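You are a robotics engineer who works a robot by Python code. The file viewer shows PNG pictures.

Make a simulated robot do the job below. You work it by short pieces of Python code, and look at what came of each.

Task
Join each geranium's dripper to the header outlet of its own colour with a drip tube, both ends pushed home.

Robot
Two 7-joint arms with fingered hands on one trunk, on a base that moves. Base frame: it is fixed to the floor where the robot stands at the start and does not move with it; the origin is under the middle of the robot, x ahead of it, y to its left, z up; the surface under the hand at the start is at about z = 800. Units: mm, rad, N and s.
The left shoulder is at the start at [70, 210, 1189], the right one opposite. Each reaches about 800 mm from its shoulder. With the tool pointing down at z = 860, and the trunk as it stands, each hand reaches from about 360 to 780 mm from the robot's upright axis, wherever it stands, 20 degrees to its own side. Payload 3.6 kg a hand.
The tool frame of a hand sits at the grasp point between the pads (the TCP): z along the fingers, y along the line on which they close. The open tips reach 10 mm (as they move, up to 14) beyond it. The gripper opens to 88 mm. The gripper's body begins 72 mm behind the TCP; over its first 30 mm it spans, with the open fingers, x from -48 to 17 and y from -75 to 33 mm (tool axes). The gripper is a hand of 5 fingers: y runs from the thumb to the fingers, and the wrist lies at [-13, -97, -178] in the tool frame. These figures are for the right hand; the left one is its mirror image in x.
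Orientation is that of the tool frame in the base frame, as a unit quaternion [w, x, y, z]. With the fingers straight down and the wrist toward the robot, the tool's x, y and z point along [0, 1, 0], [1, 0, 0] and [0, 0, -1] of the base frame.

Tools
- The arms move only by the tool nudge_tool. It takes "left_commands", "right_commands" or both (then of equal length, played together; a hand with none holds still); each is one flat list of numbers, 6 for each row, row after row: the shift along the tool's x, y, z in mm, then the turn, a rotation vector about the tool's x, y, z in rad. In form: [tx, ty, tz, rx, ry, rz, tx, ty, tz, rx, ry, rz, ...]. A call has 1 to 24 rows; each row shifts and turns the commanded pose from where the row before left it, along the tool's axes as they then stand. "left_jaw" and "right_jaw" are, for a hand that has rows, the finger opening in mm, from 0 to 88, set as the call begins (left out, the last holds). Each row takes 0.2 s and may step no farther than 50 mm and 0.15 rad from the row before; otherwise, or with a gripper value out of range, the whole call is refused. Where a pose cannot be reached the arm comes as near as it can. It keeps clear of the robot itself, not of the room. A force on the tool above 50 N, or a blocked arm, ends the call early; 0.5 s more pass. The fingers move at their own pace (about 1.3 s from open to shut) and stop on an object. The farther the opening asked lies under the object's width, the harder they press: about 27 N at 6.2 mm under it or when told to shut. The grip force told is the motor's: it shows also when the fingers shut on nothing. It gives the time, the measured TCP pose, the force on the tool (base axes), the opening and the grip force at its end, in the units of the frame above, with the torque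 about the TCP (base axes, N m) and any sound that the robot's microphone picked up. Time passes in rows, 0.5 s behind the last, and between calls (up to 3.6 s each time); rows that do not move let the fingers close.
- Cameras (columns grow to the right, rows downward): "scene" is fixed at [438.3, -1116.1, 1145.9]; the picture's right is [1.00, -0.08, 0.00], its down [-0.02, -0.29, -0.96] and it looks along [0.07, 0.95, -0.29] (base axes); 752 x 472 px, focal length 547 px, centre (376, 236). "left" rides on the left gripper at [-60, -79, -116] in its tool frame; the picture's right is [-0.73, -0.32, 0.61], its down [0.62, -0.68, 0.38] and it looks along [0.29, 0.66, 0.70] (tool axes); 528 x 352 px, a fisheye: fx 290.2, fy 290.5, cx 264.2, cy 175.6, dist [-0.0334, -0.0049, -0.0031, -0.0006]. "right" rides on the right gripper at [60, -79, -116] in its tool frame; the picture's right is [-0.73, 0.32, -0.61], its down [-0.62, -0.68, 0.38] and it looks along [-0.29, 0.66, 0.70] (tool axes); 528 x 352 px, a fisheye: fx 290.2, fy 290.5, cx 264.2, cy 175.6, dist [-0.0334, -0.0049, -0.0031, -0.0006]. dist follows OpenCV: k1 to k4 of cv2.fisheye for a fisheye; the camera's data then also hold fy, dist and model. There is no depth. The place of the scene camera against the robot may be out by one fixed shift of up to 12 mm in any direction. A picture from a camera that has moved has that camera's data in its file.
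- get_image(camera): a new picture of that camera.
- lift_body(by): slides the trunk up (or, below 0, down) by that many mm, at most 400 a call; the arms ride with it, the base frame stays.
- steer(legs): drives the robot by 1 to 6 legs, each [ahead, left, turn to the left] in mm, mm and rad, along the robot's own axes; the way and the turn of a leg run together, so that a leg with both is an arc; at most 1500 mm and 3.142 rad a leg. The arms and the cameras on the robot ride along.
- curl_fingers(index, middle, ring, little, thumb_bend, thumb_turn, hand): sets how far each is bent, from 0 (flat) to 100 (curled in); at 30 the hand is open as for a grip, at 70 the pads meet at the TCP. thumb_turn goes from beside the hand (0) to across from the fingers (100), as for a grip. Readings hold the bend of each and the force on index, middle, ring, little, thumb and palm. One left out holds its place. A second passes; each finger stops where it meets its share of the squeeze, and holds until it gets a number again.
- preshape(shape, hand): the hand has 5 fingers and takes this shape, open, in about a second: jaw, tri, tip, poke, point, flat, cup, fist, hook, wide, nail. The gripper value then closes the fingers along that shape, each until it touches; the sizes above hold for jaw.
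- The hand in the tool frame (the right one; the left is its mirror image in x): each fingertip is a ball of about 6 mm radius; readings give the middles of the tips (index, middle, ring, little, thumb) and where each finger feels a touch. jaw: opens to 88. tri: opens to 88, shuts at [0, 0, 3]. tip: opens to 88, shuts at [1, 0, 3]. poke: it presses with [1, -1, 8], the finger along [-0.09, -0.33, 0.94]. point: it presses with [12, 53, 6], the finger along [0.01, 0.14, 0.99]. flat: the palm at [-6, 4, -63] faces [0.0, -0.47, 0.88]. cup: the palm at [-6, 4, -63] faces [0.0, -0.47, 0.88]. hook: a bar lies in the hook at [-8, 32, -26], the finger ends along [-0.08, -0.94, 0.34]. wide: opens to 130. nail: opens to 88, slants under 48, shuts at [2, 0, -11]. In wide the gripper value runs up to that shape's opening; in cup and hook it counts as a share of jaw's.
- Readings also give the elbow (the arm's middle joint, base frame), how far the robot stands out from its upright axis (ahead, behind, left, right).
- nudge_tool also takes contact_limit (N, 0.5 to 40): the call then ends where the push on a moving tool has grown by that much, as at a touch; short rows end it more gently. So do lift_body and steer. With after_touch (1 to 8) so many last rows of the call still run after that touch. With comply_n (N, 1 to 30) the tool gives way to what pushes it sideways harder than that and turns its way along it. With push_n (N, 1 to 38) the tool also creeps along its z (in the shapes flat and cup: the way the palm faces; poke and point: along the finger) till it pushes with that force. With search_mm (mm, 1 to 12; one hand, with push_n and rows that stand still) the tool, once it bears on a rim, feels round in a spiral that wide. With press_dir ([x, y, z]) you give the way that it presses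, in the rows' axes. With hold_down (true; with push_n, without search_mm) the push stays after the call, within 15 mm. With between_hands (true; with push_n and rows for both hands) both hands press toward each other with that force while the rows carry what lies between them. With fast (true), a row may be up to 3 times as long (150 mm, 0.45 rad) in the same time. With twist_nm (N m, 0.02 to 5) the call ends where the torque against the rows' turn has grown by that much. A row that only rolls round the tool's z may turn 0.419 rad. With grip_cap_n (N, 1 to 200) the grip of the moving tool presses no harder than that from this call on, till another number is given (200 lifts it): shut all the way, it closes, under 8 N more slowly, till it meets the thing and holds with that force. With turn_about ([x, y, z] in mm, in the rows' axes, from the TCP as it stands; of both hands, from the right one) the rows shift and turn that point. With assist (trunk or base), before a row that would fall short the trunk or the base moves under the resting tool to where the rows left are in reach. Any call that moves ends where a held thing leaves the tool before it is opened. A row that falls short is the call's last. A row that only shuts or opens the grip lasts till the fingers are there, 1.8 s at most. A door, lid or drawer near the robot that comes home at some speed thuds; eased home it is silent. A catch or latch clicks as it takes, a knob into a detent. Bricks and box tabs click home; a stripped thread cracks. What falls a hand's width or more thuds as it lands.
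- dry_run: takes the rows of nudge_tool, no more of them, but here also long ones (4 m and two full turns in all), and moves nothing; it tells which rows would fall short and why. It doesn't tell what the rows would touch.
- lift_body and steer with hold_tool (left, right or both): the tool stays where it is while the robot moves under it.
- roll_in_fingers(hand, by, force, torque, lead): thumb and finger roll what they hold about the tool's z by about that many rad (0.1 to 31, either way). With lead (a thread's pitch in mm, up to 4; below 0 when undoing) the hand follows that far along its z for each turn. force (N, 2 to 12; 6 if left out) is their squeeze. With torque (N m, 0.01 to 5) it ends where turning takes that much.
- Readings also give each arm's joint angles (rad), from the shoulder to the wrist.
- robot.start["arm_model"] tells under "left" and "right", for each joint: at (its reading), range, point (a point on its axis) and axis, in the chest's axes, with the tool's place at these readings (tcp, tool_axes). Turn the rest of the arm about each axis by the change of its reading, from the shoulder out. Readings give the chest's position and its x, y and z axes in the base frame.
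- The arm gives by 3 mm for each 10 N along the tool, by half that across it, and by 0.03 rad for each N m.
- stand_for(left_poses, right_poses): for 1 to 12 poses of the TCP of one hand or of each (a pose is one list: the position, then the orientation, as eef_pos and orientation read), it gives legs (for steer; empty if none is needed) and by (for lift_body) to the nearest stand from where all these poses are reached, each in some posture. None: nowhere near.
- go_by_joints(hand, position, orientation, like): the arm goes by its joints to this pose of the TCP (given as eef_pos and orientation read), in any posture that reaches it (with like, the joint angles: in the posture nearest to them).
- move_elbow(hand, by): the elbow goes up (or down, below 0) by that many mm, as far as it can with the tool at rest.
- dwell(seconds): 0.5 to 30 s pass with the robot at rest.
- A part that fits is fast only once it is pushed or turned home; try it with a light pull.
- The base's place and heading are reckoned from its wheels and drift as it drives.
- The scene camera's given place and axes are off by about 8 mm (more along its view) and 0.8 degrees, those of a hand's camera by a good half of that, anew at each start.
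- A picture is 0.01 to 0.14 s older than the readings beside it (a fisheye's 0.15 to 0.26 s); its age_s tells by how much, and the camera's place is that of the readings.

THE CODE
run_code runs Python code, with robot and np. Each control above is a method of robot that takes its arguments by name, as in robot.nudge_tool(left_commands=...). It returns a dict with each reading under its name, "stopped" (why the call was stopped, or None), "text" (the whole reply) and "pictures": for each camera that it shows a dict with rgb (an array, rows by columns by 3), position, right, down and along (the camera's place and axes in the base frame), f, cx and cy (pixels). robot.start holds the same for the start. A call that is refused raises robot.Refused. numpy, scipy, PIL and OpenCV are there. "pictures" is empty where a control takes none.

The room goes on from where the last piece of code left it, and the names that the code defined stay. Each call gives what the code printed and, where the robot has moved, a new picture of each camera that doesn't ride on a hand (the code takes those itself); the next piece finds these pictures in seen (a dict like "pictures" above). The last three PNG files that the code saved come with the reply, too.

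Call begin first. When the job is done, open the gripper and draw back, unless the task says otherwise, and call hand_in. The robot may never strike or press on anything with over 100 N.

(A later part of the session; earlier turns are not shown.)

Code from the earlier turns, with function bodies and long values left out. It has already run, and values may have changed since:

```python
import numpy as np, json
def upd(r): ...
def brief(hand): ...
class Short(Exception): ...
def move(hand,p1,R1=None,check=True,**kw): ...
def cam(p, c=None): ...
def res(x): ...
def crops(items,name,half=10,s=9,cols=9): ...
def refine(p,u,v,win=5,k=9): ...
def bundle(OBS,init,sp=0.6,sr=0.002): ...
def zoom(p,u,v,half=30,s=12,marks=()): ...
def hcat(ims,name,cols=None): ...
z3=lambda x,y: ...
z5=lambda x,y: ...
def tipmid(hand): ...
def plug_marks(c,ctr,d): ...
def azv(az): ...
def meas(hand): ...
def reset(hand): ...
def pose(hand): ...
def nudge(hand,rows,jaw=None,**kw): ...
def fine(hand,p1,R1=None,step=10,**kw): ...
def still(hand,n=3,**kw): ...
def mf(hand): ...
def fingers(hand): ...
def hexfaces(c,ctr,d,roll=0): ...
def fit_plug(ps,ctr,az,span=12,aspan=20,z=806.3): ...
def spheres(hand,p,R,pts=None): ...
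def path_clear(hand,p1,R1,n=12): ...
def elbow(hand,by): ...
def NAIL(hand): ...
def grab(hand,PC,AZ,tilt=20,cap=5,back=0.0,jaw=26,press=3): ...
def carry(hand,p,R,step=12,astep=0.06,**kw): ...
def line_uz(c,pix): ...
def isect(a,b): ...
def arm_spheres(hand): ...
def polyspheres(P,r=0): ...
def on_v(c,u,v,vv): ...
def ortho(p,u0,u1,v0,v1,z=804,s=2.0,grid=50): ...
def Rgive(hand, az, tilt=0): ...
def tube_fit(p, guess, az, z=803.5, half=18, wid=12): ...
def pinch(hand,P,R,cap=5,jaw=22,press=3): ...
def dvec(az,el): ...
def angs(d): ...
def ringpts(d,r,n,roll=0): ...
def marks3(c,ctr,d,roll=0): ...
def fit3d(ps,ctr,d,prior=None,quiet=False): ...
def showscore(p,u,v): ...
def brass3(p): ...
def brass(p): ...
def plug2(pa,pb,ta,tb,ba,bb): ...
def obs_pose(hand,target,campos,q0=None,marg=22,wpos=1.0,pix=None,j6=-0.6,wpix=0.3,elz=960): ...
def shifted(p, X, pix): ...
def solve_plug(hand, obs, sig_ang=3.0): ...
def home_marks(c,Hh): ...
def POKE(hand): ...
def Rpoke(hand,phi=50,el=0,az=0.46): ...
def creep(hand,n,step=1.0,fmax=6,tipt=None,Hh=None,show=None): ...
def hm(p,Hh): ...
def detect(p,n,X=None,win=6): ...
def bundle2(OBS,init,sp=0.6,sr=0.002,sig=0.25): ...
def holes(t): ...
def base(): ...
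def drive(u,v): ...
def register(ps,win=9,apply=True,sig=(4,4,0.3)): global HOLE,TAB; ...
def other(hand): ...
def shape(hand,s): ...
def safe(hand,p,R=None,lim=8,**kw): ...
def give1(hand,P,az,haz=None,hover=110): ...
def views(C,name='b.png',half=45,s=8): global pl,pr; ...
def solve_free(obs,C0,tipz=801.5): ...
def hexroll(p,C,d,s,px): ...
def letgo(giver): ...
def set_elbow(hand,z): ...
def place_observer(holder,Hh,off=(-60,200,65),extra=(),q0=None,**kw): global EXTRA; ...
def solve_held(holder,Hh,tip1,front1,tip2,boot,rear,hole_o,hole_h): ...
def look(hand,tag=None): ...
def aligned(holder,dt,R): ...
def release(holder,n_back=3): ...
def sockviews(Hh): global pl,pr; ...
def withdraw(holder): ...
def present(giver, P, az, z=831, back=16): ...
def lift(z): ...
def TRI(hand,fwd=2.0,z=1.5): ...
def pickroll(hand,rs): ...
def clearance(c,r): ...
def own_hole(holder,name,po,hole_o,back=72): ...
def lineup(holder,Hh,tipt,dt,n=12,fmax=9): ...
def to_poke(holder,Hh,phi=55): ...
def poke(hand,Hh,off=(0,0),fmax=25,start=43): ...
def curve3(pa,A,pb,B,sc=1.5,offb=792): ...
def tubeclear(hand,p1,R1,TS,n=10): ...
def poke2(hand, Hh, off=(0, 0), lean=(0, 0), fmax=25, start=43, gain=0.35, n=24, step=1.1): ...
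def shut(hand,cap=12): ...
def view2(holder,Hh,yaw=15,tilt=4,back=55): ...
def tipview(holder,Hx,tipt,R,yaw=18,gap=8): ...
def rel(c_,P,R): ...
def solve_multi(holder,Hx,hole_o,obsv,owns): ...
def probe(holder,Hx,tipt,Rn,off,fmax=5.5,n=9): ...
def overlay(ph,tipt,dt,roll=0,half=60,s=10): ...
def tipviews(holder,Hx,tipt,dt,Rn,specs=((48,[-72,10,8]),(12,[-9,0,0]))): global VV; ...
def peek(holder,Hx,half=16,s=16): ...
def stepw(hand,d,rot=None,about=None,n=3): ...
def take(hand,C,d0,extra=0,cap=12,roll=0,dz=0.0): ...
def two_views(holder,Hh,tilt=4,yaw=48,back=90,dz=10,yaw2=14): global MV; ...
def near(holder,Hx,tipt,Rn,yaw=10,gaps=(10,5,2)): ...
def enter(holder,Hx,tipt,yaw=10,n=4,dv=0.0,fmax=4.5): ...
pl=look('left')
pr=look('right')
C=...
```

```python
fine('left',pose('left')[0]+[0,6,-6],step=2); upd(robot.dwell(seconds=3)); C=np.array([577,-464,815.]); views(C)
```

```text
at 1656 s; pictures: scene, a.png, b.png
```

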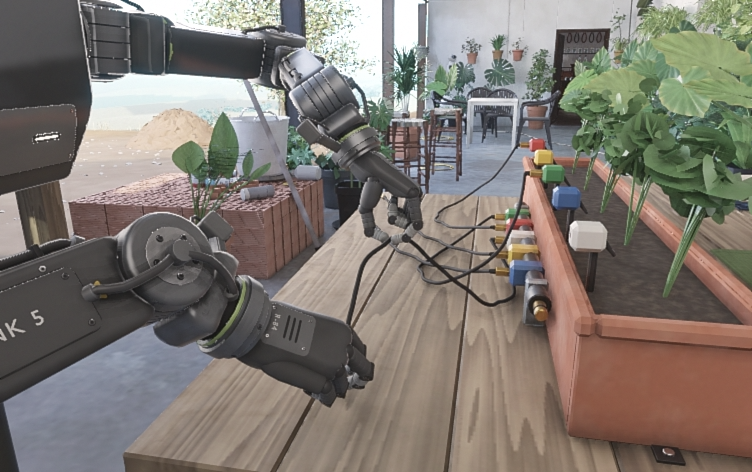

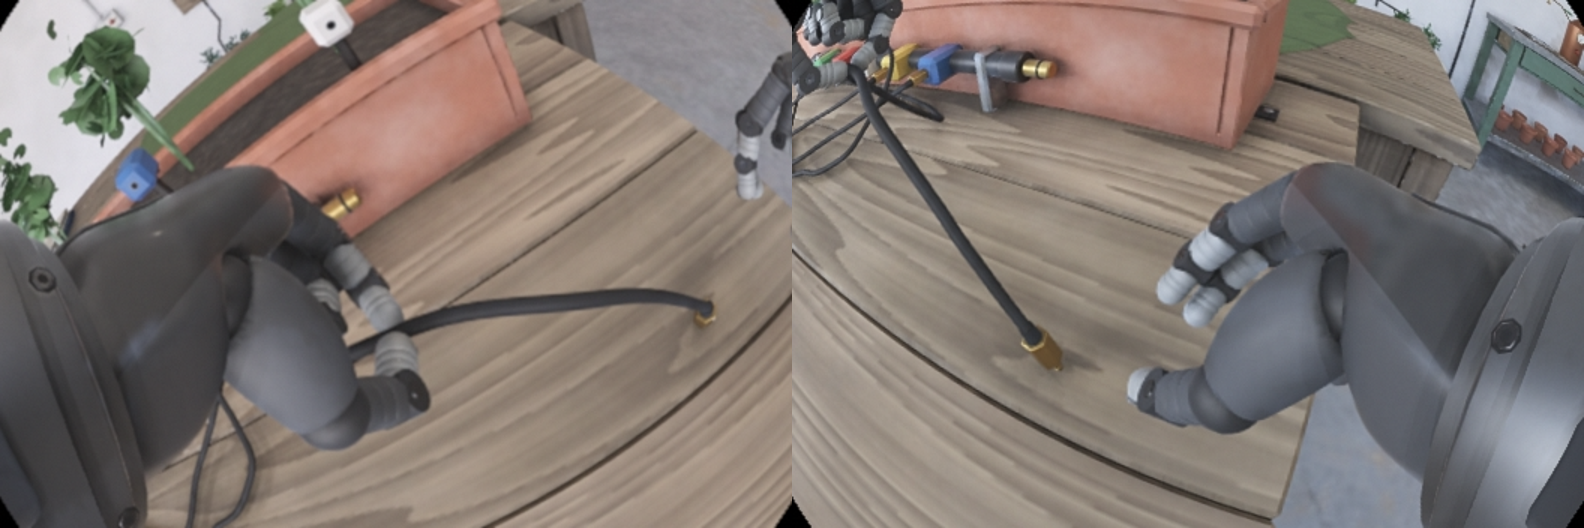

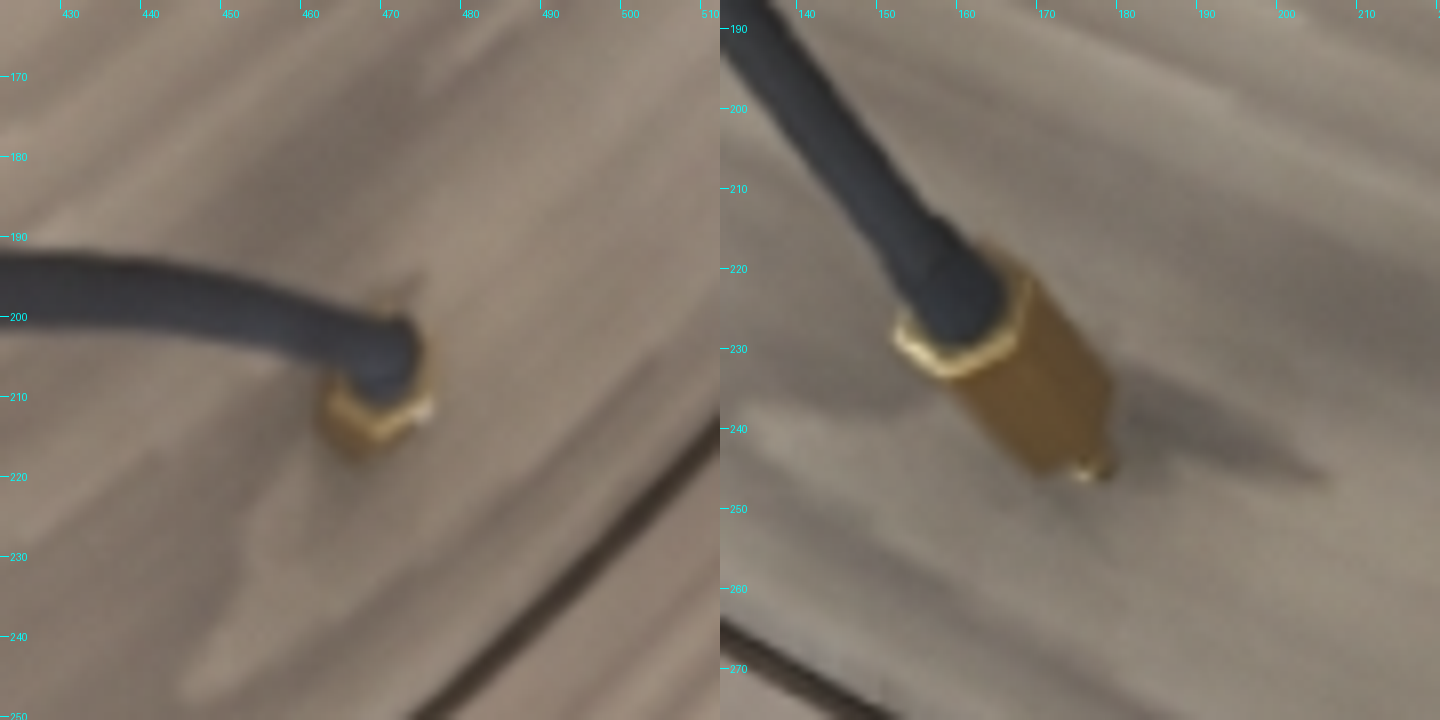

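```python
fine('left',pose('left')[0]+[0,12,-2],step=2); upd(robot.dwell(seconds=3)); views(C)
```

```text
at 1661 s; pictures: scene, a.png, b.png
```

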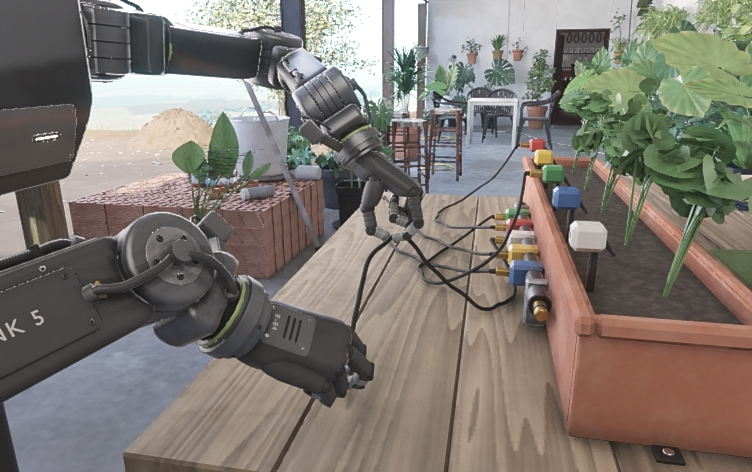

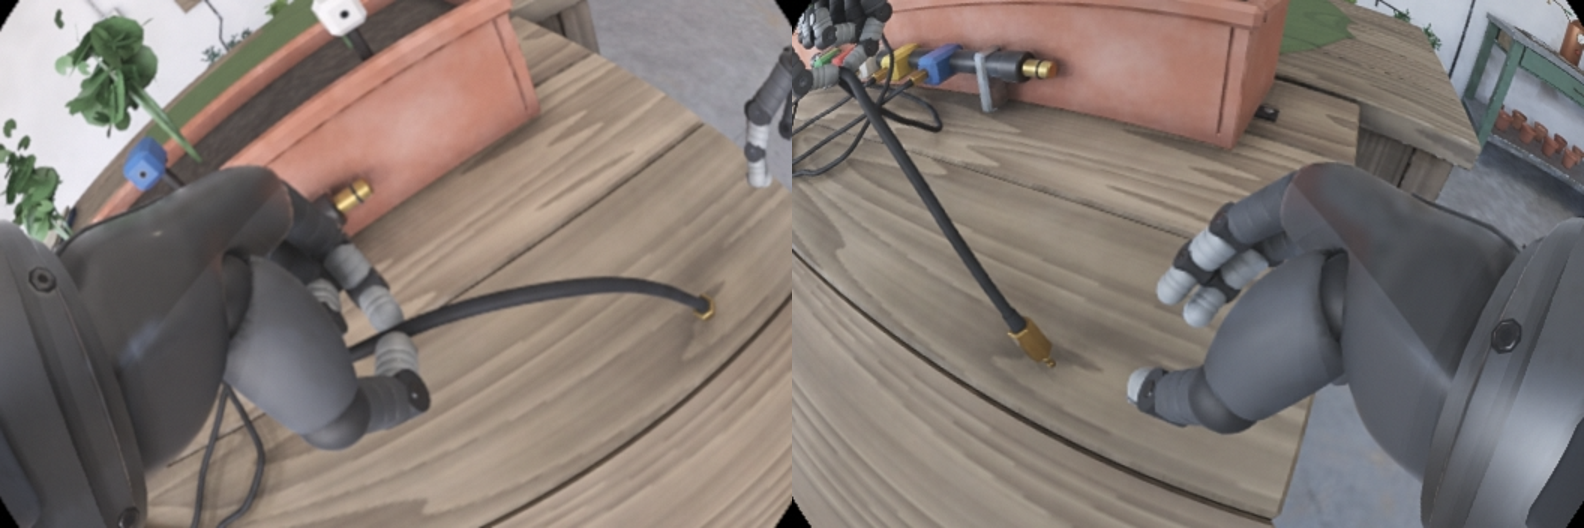

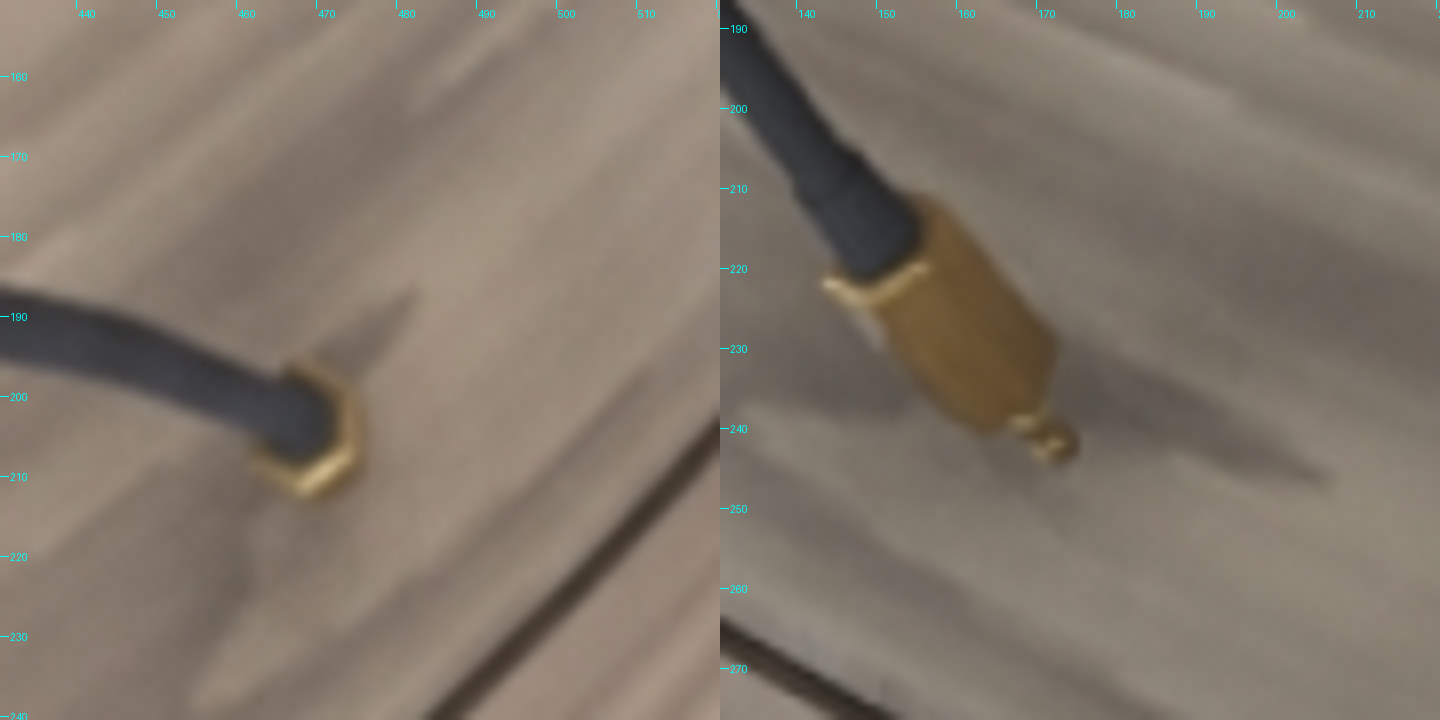

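```python
fine('left',pose('left')[0]+[0,10,-11],step=2); upd(robot.dwell(seconds=3)); views(C+[0,5,0])
```

```text
at 1667 s; pictures: scene, a.png, b.png
```

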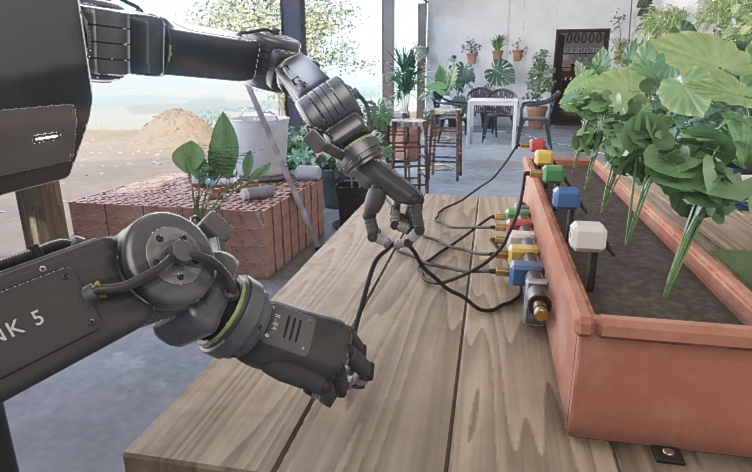

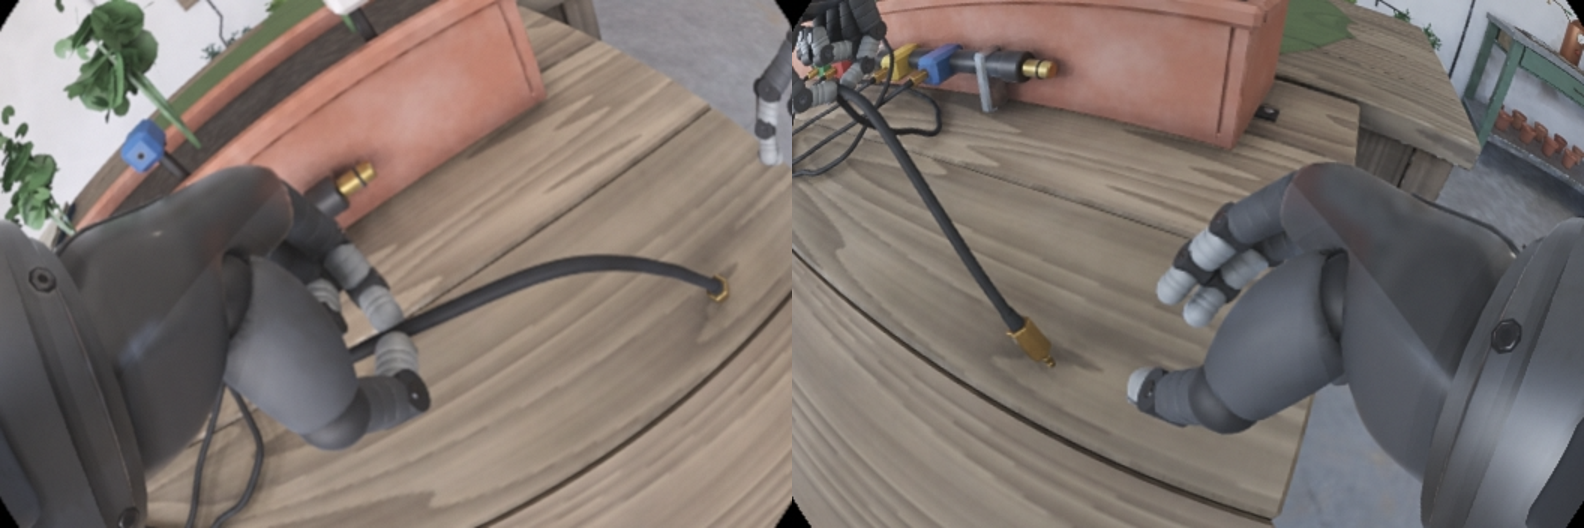

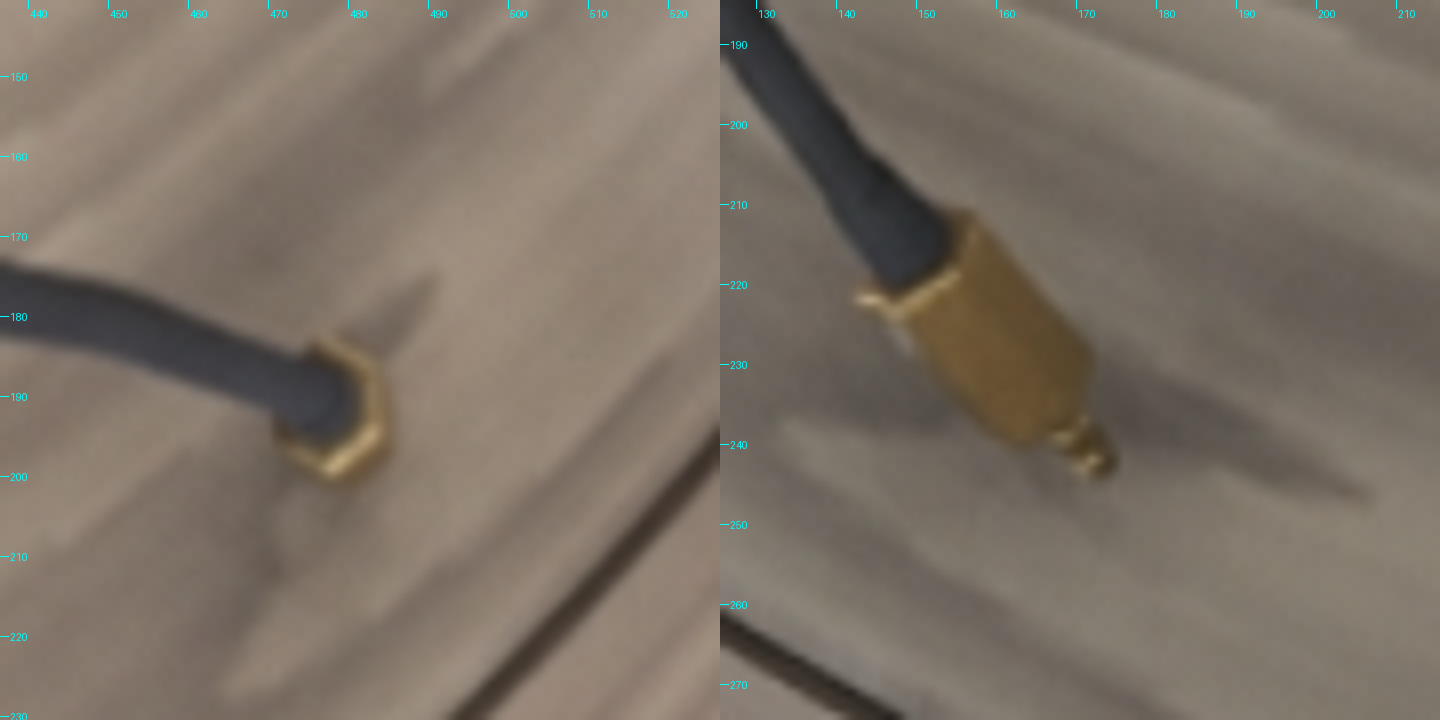

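```python
fine('left',pose('left')[0]+[0,16,-6],step=2); upd(robot.dwell(seconds=3)); views(C+[0,12,0]); brief('left')
```

```text
left t 1671.9 p [ 601.9 -286.4  910.2] F [-0.3  0.2 -0.7] open 0.3 grip 5.3 q [ 1.42  1.25 -1.74  2.19  0.8  -0.86  1.26] stop None
at 1672 s; pictures: scene, a.png, b.png
```

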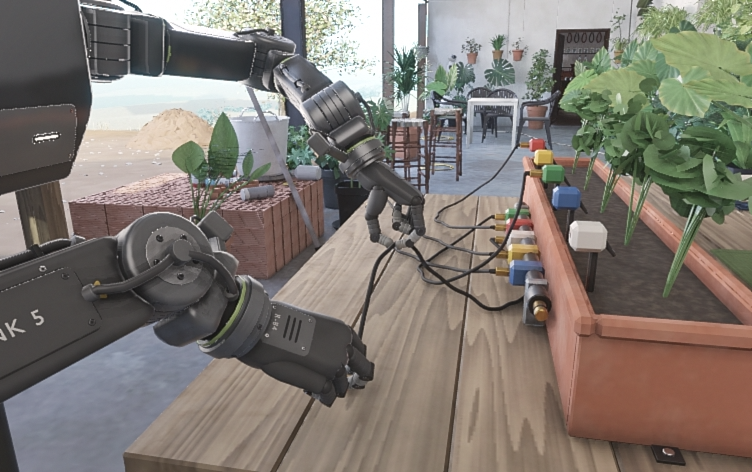

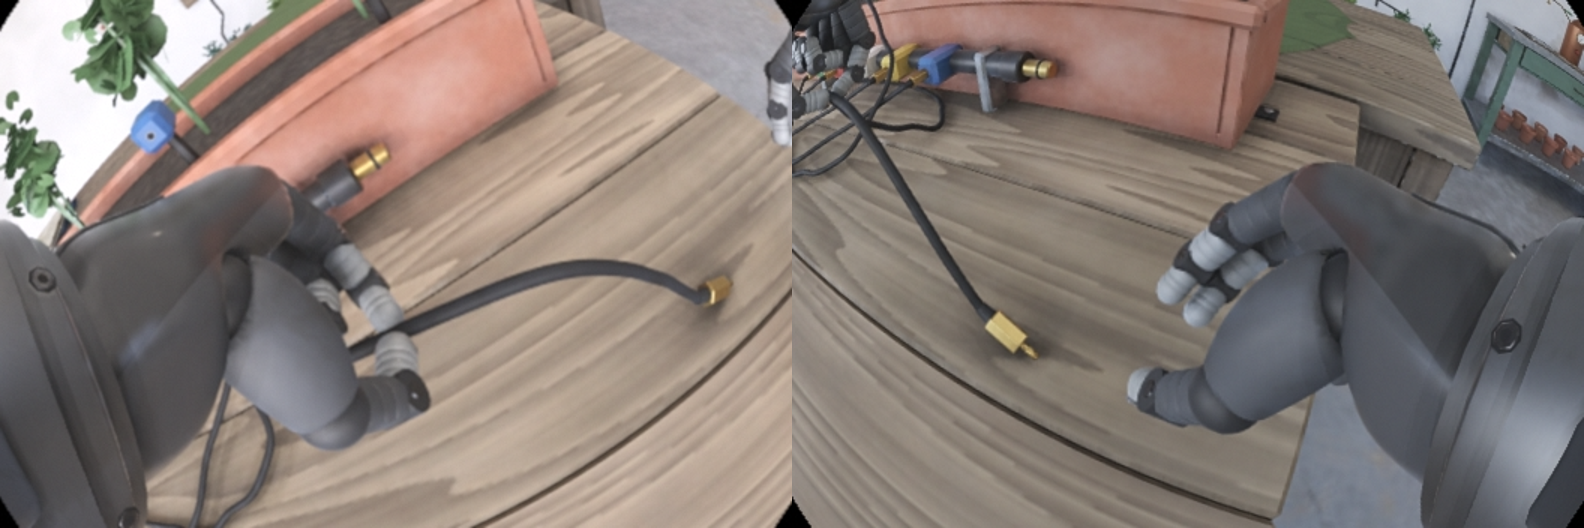

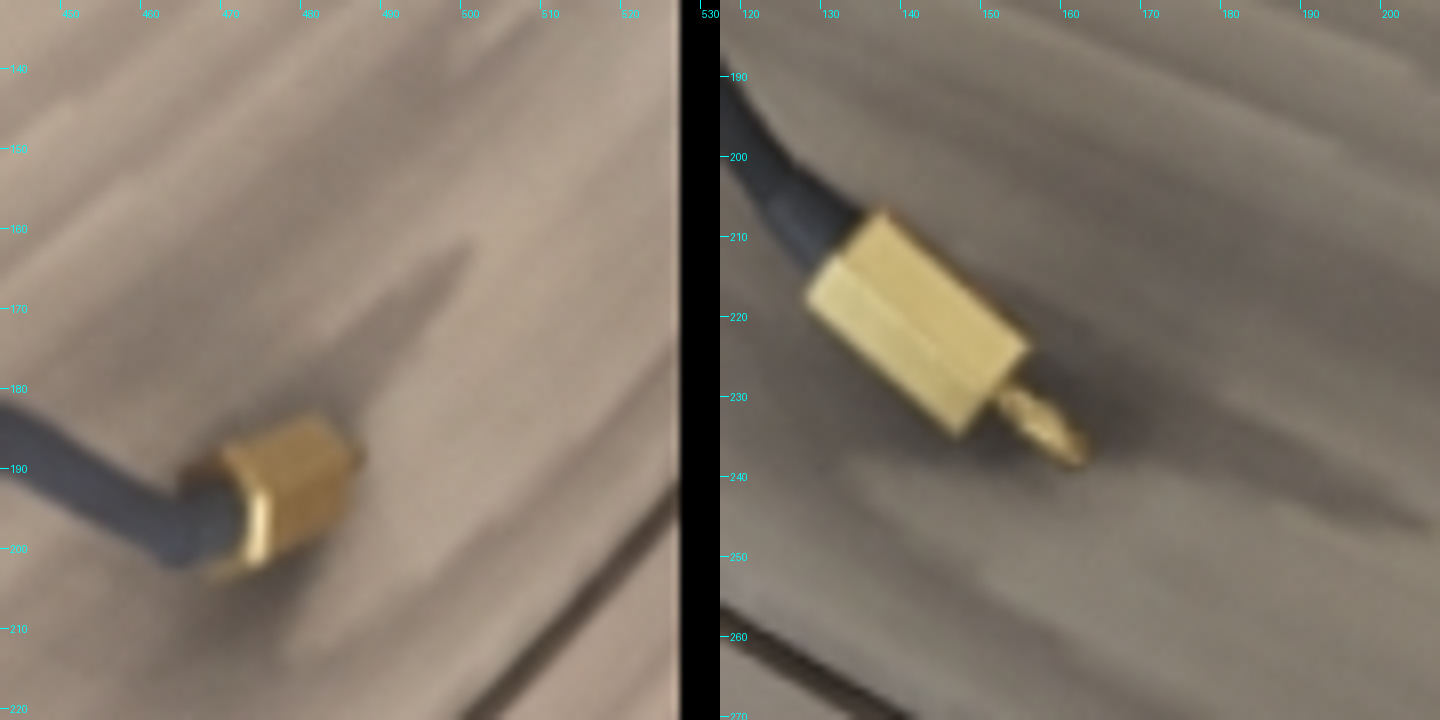

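```python
C,d0=solve_free([(pl,21,(486.9,188.8)),(pl,-18.5,(464,198)),(pl,-10,(469.9,196)),(pr,21,(162.5,237.8)),(pr,-18.5,(124.8,204.5)),(pr,-10,(132.8,212.3))],C)
rs=[hexroll(pl,C,d0,-10,(474.8,193.6)),hexroll(pl,C,d0,-10,(470.6,188)),hexroll(pr,C,d0,-10,(131.9,212.8))]; print(rs); rho=pickroll('right',rs); print(rho)
```

```text
C [ 574.5 -432.9  812.2] az/el [-94.5 -31.2] res [-0.3 -0.5  0.  -0.1 -0.5 -0.3  0.1  0.8 -0.4  0.2 -0.4 -0.2 -0.1]
[(np.float64(58.0), np.float64(0.5)), (np.float64(2.0), np.float64(0.4)), (np.float64(54.0), np.float64(0.8))]
corner at -2, roll 28
25.0
at 1672 s; pictures: none, as the robot has not moved
```

```python
fine('left',pose('left')[0]+[0,-3,7],step=2); upd(robot.dwell(seconds=3)); views(C+[0,2,2])
```

```text
at 1677 s; pictures: scene, a.png, b.png
```

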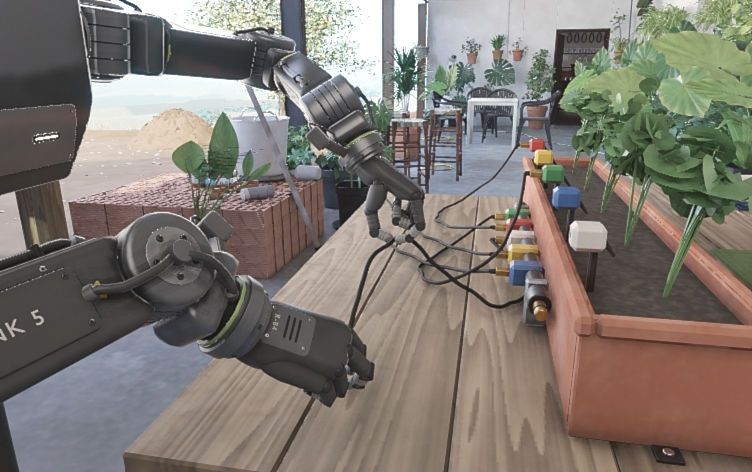

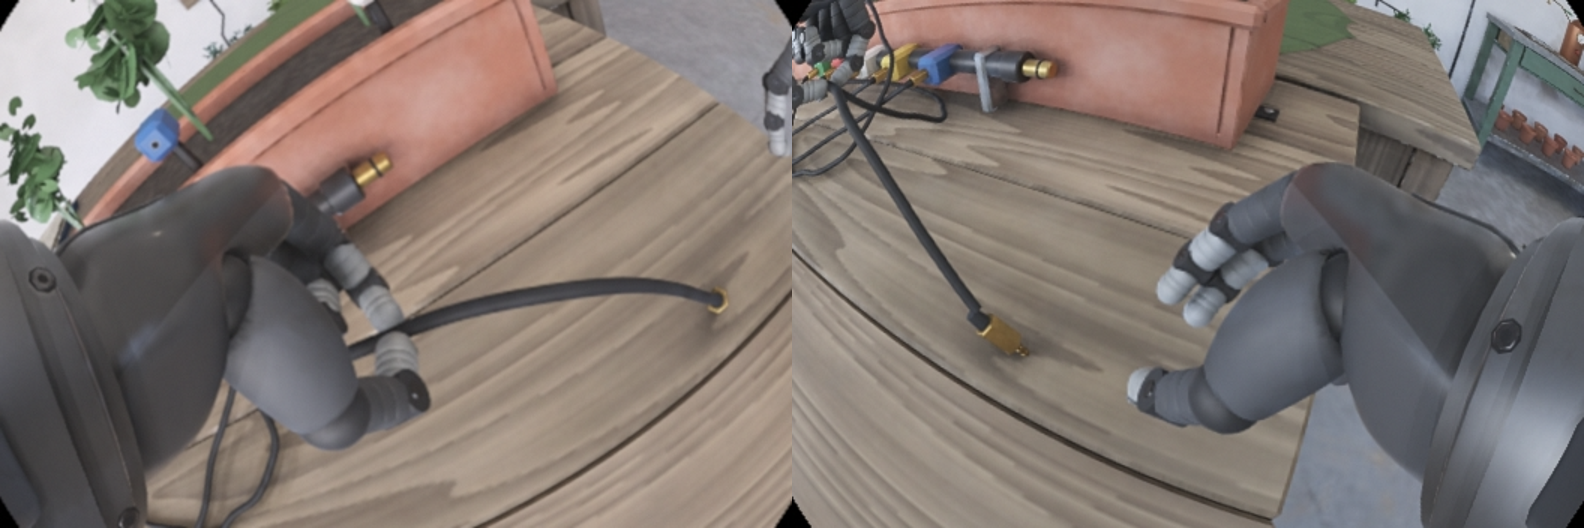

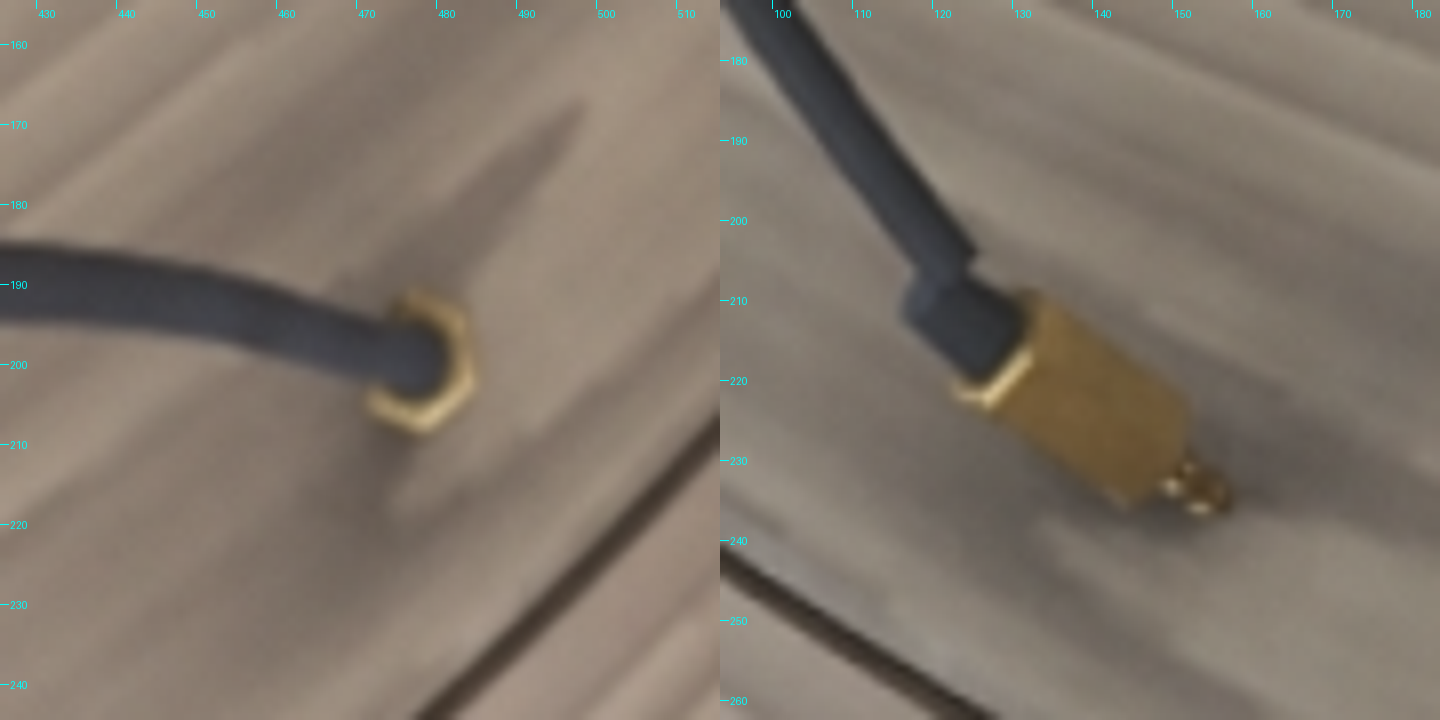

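```python
upd(robot.dwell(seconds=3)); views(C+[0,2,2])
```

```text
at 1681 s; pictures: scene, a.png, b.png
```

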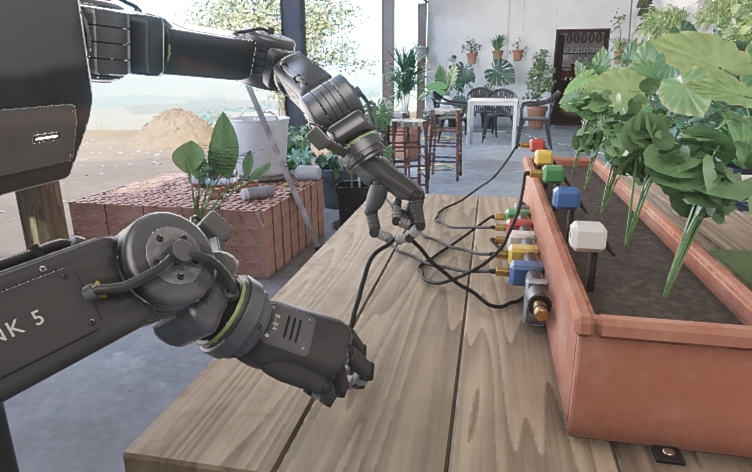

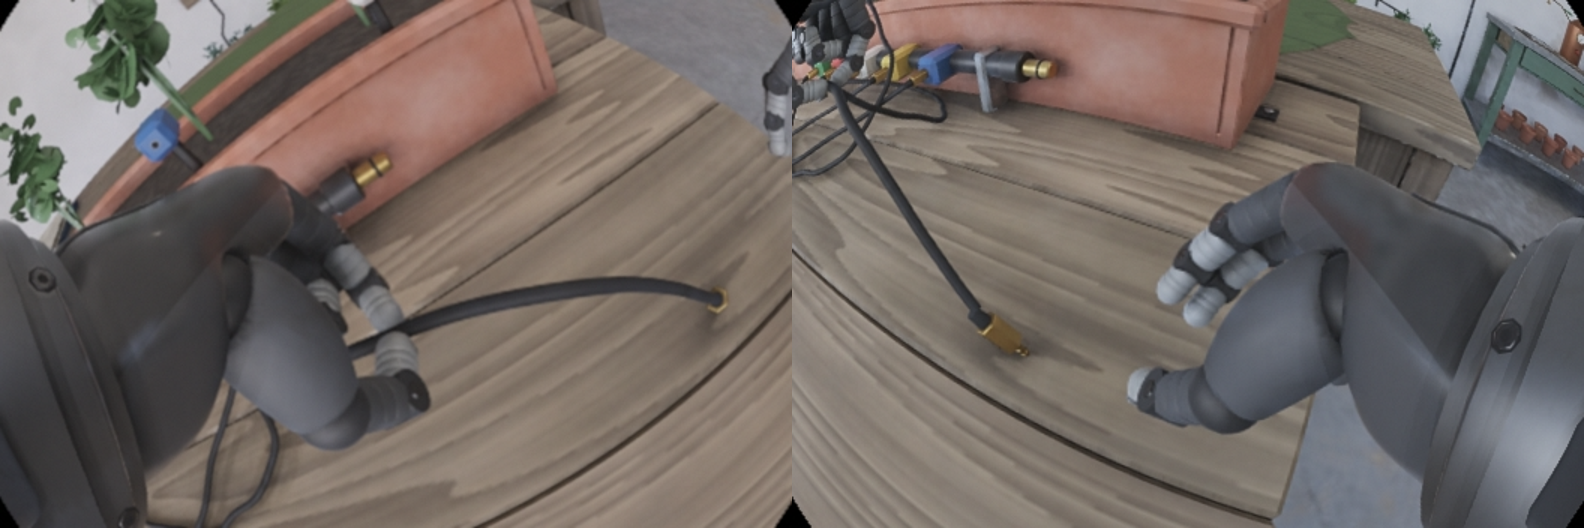

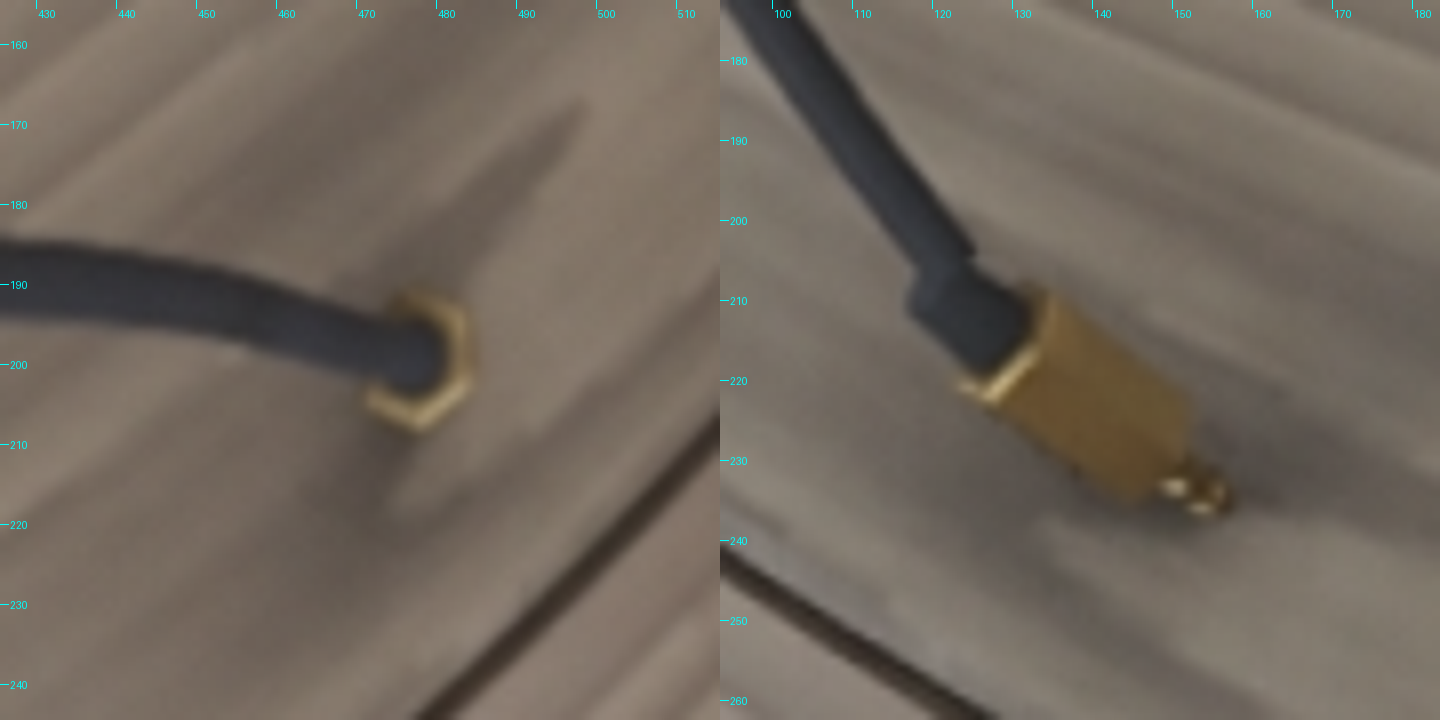

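```python
C,d0=solve_free([(pl,21,(478.5,199.8)),(pl,-18.5,(476.8,199.3)),(pl,-10,(477.8,199.5)),(pr,21,(155.8,234.6)),(pr,-18.5,(119.8,208.1)),(pr,-10,(128,214.6))],C)
rs=[hexroll(pl,C,d0,-10,(478,208)),hexroll(pl,C,d0,-10,(483.6,202.6)),hexroll(pl,C,d0,-10,(483,194.3)),hexroll(pr,C,d0,-10,(132.9,216.3))]; print(rs); rho=pickroll('right',rs); print(rho)
```

```text
C [ 569.5 -434.3  819.2] az/el [-67.6 -60.4] res [-0.2 -0.4  0.7  0.6 -0.1  0.3 -0.1  0.4  0.2 -0.4  0.1 -0.5 -0.4]
[(np.float64(0.0), np.float64(7.9)), (np.float64(56.0), np.float64(1.1)), (np.float64(54.0), np.float64(0.6)), (np.float64(58.0), np.float64(0.5))]
corner at -3, roll 27
25.0
at 1681 s; pictures: none, as the robot has not moved
```

```python
fine('left',pose('left')[0]+[0,5,-3],step=1.5); upd(robot.dwell(seconds=3)); views(C+[0,2,-2])
```

```text
at 1690 s; pictures: scene, a.png, b.png
```

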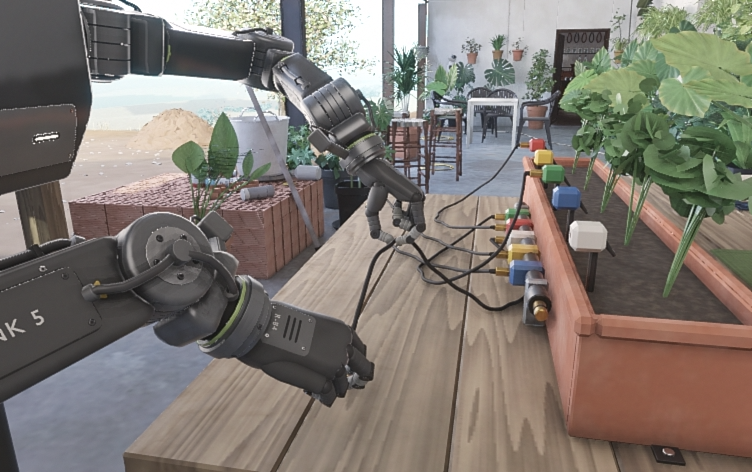

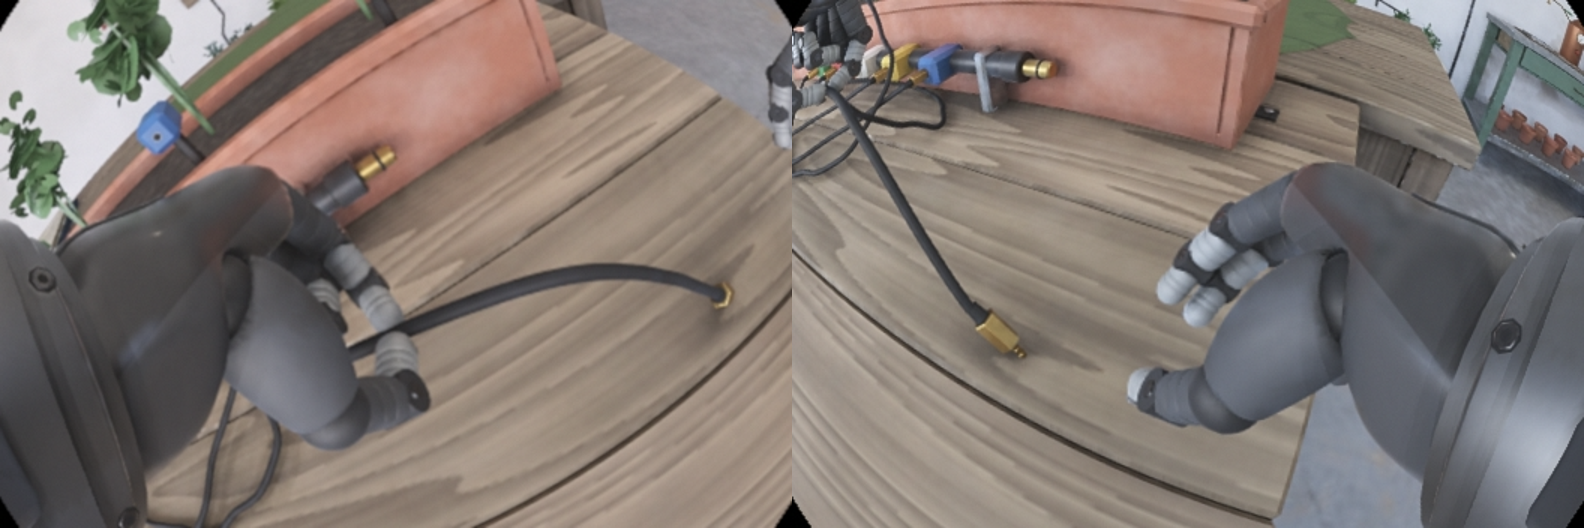

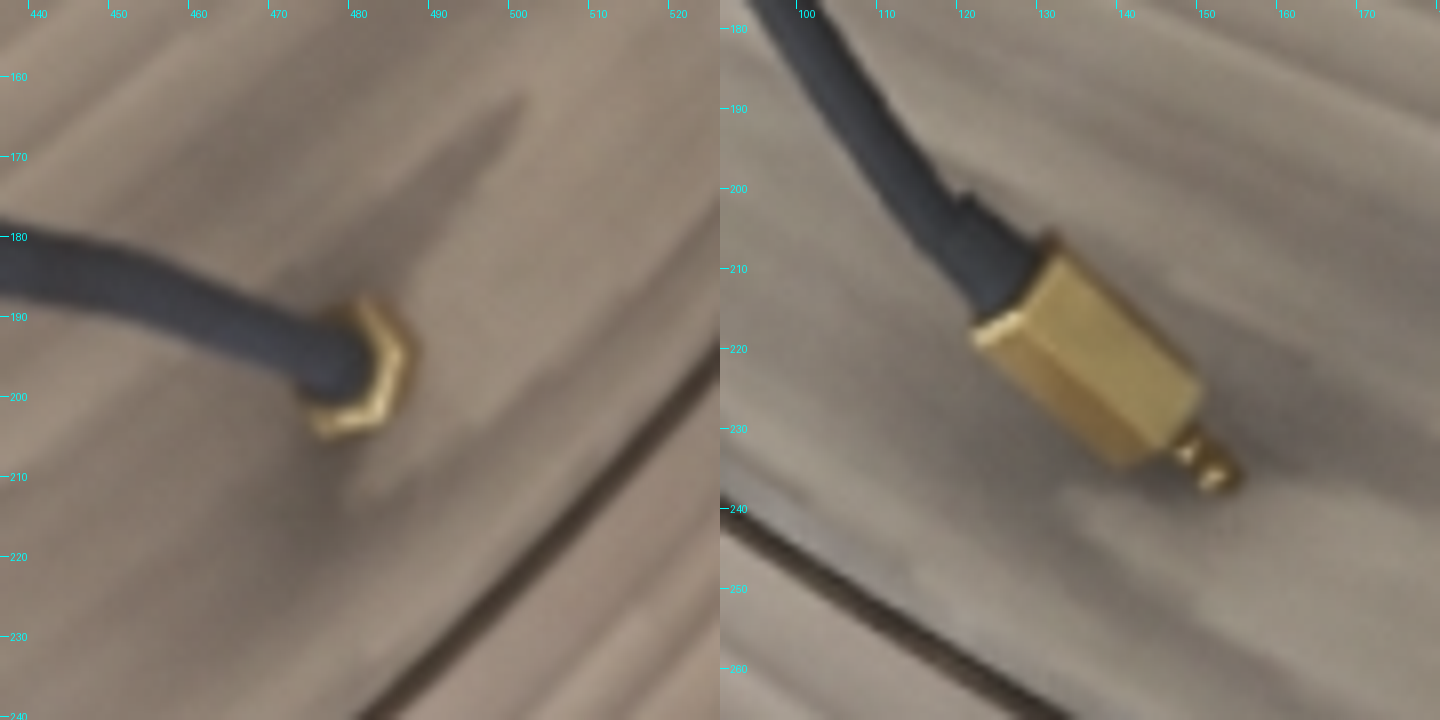

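```python
fine('left',pose('left')[0]+[0,3.5,-3],step=1.5); upd(robot.dwell(seconds=3)); views(C+[2,3,-3])
```

```text
at 1698 s; pictures: scene, a.png, b.png
```

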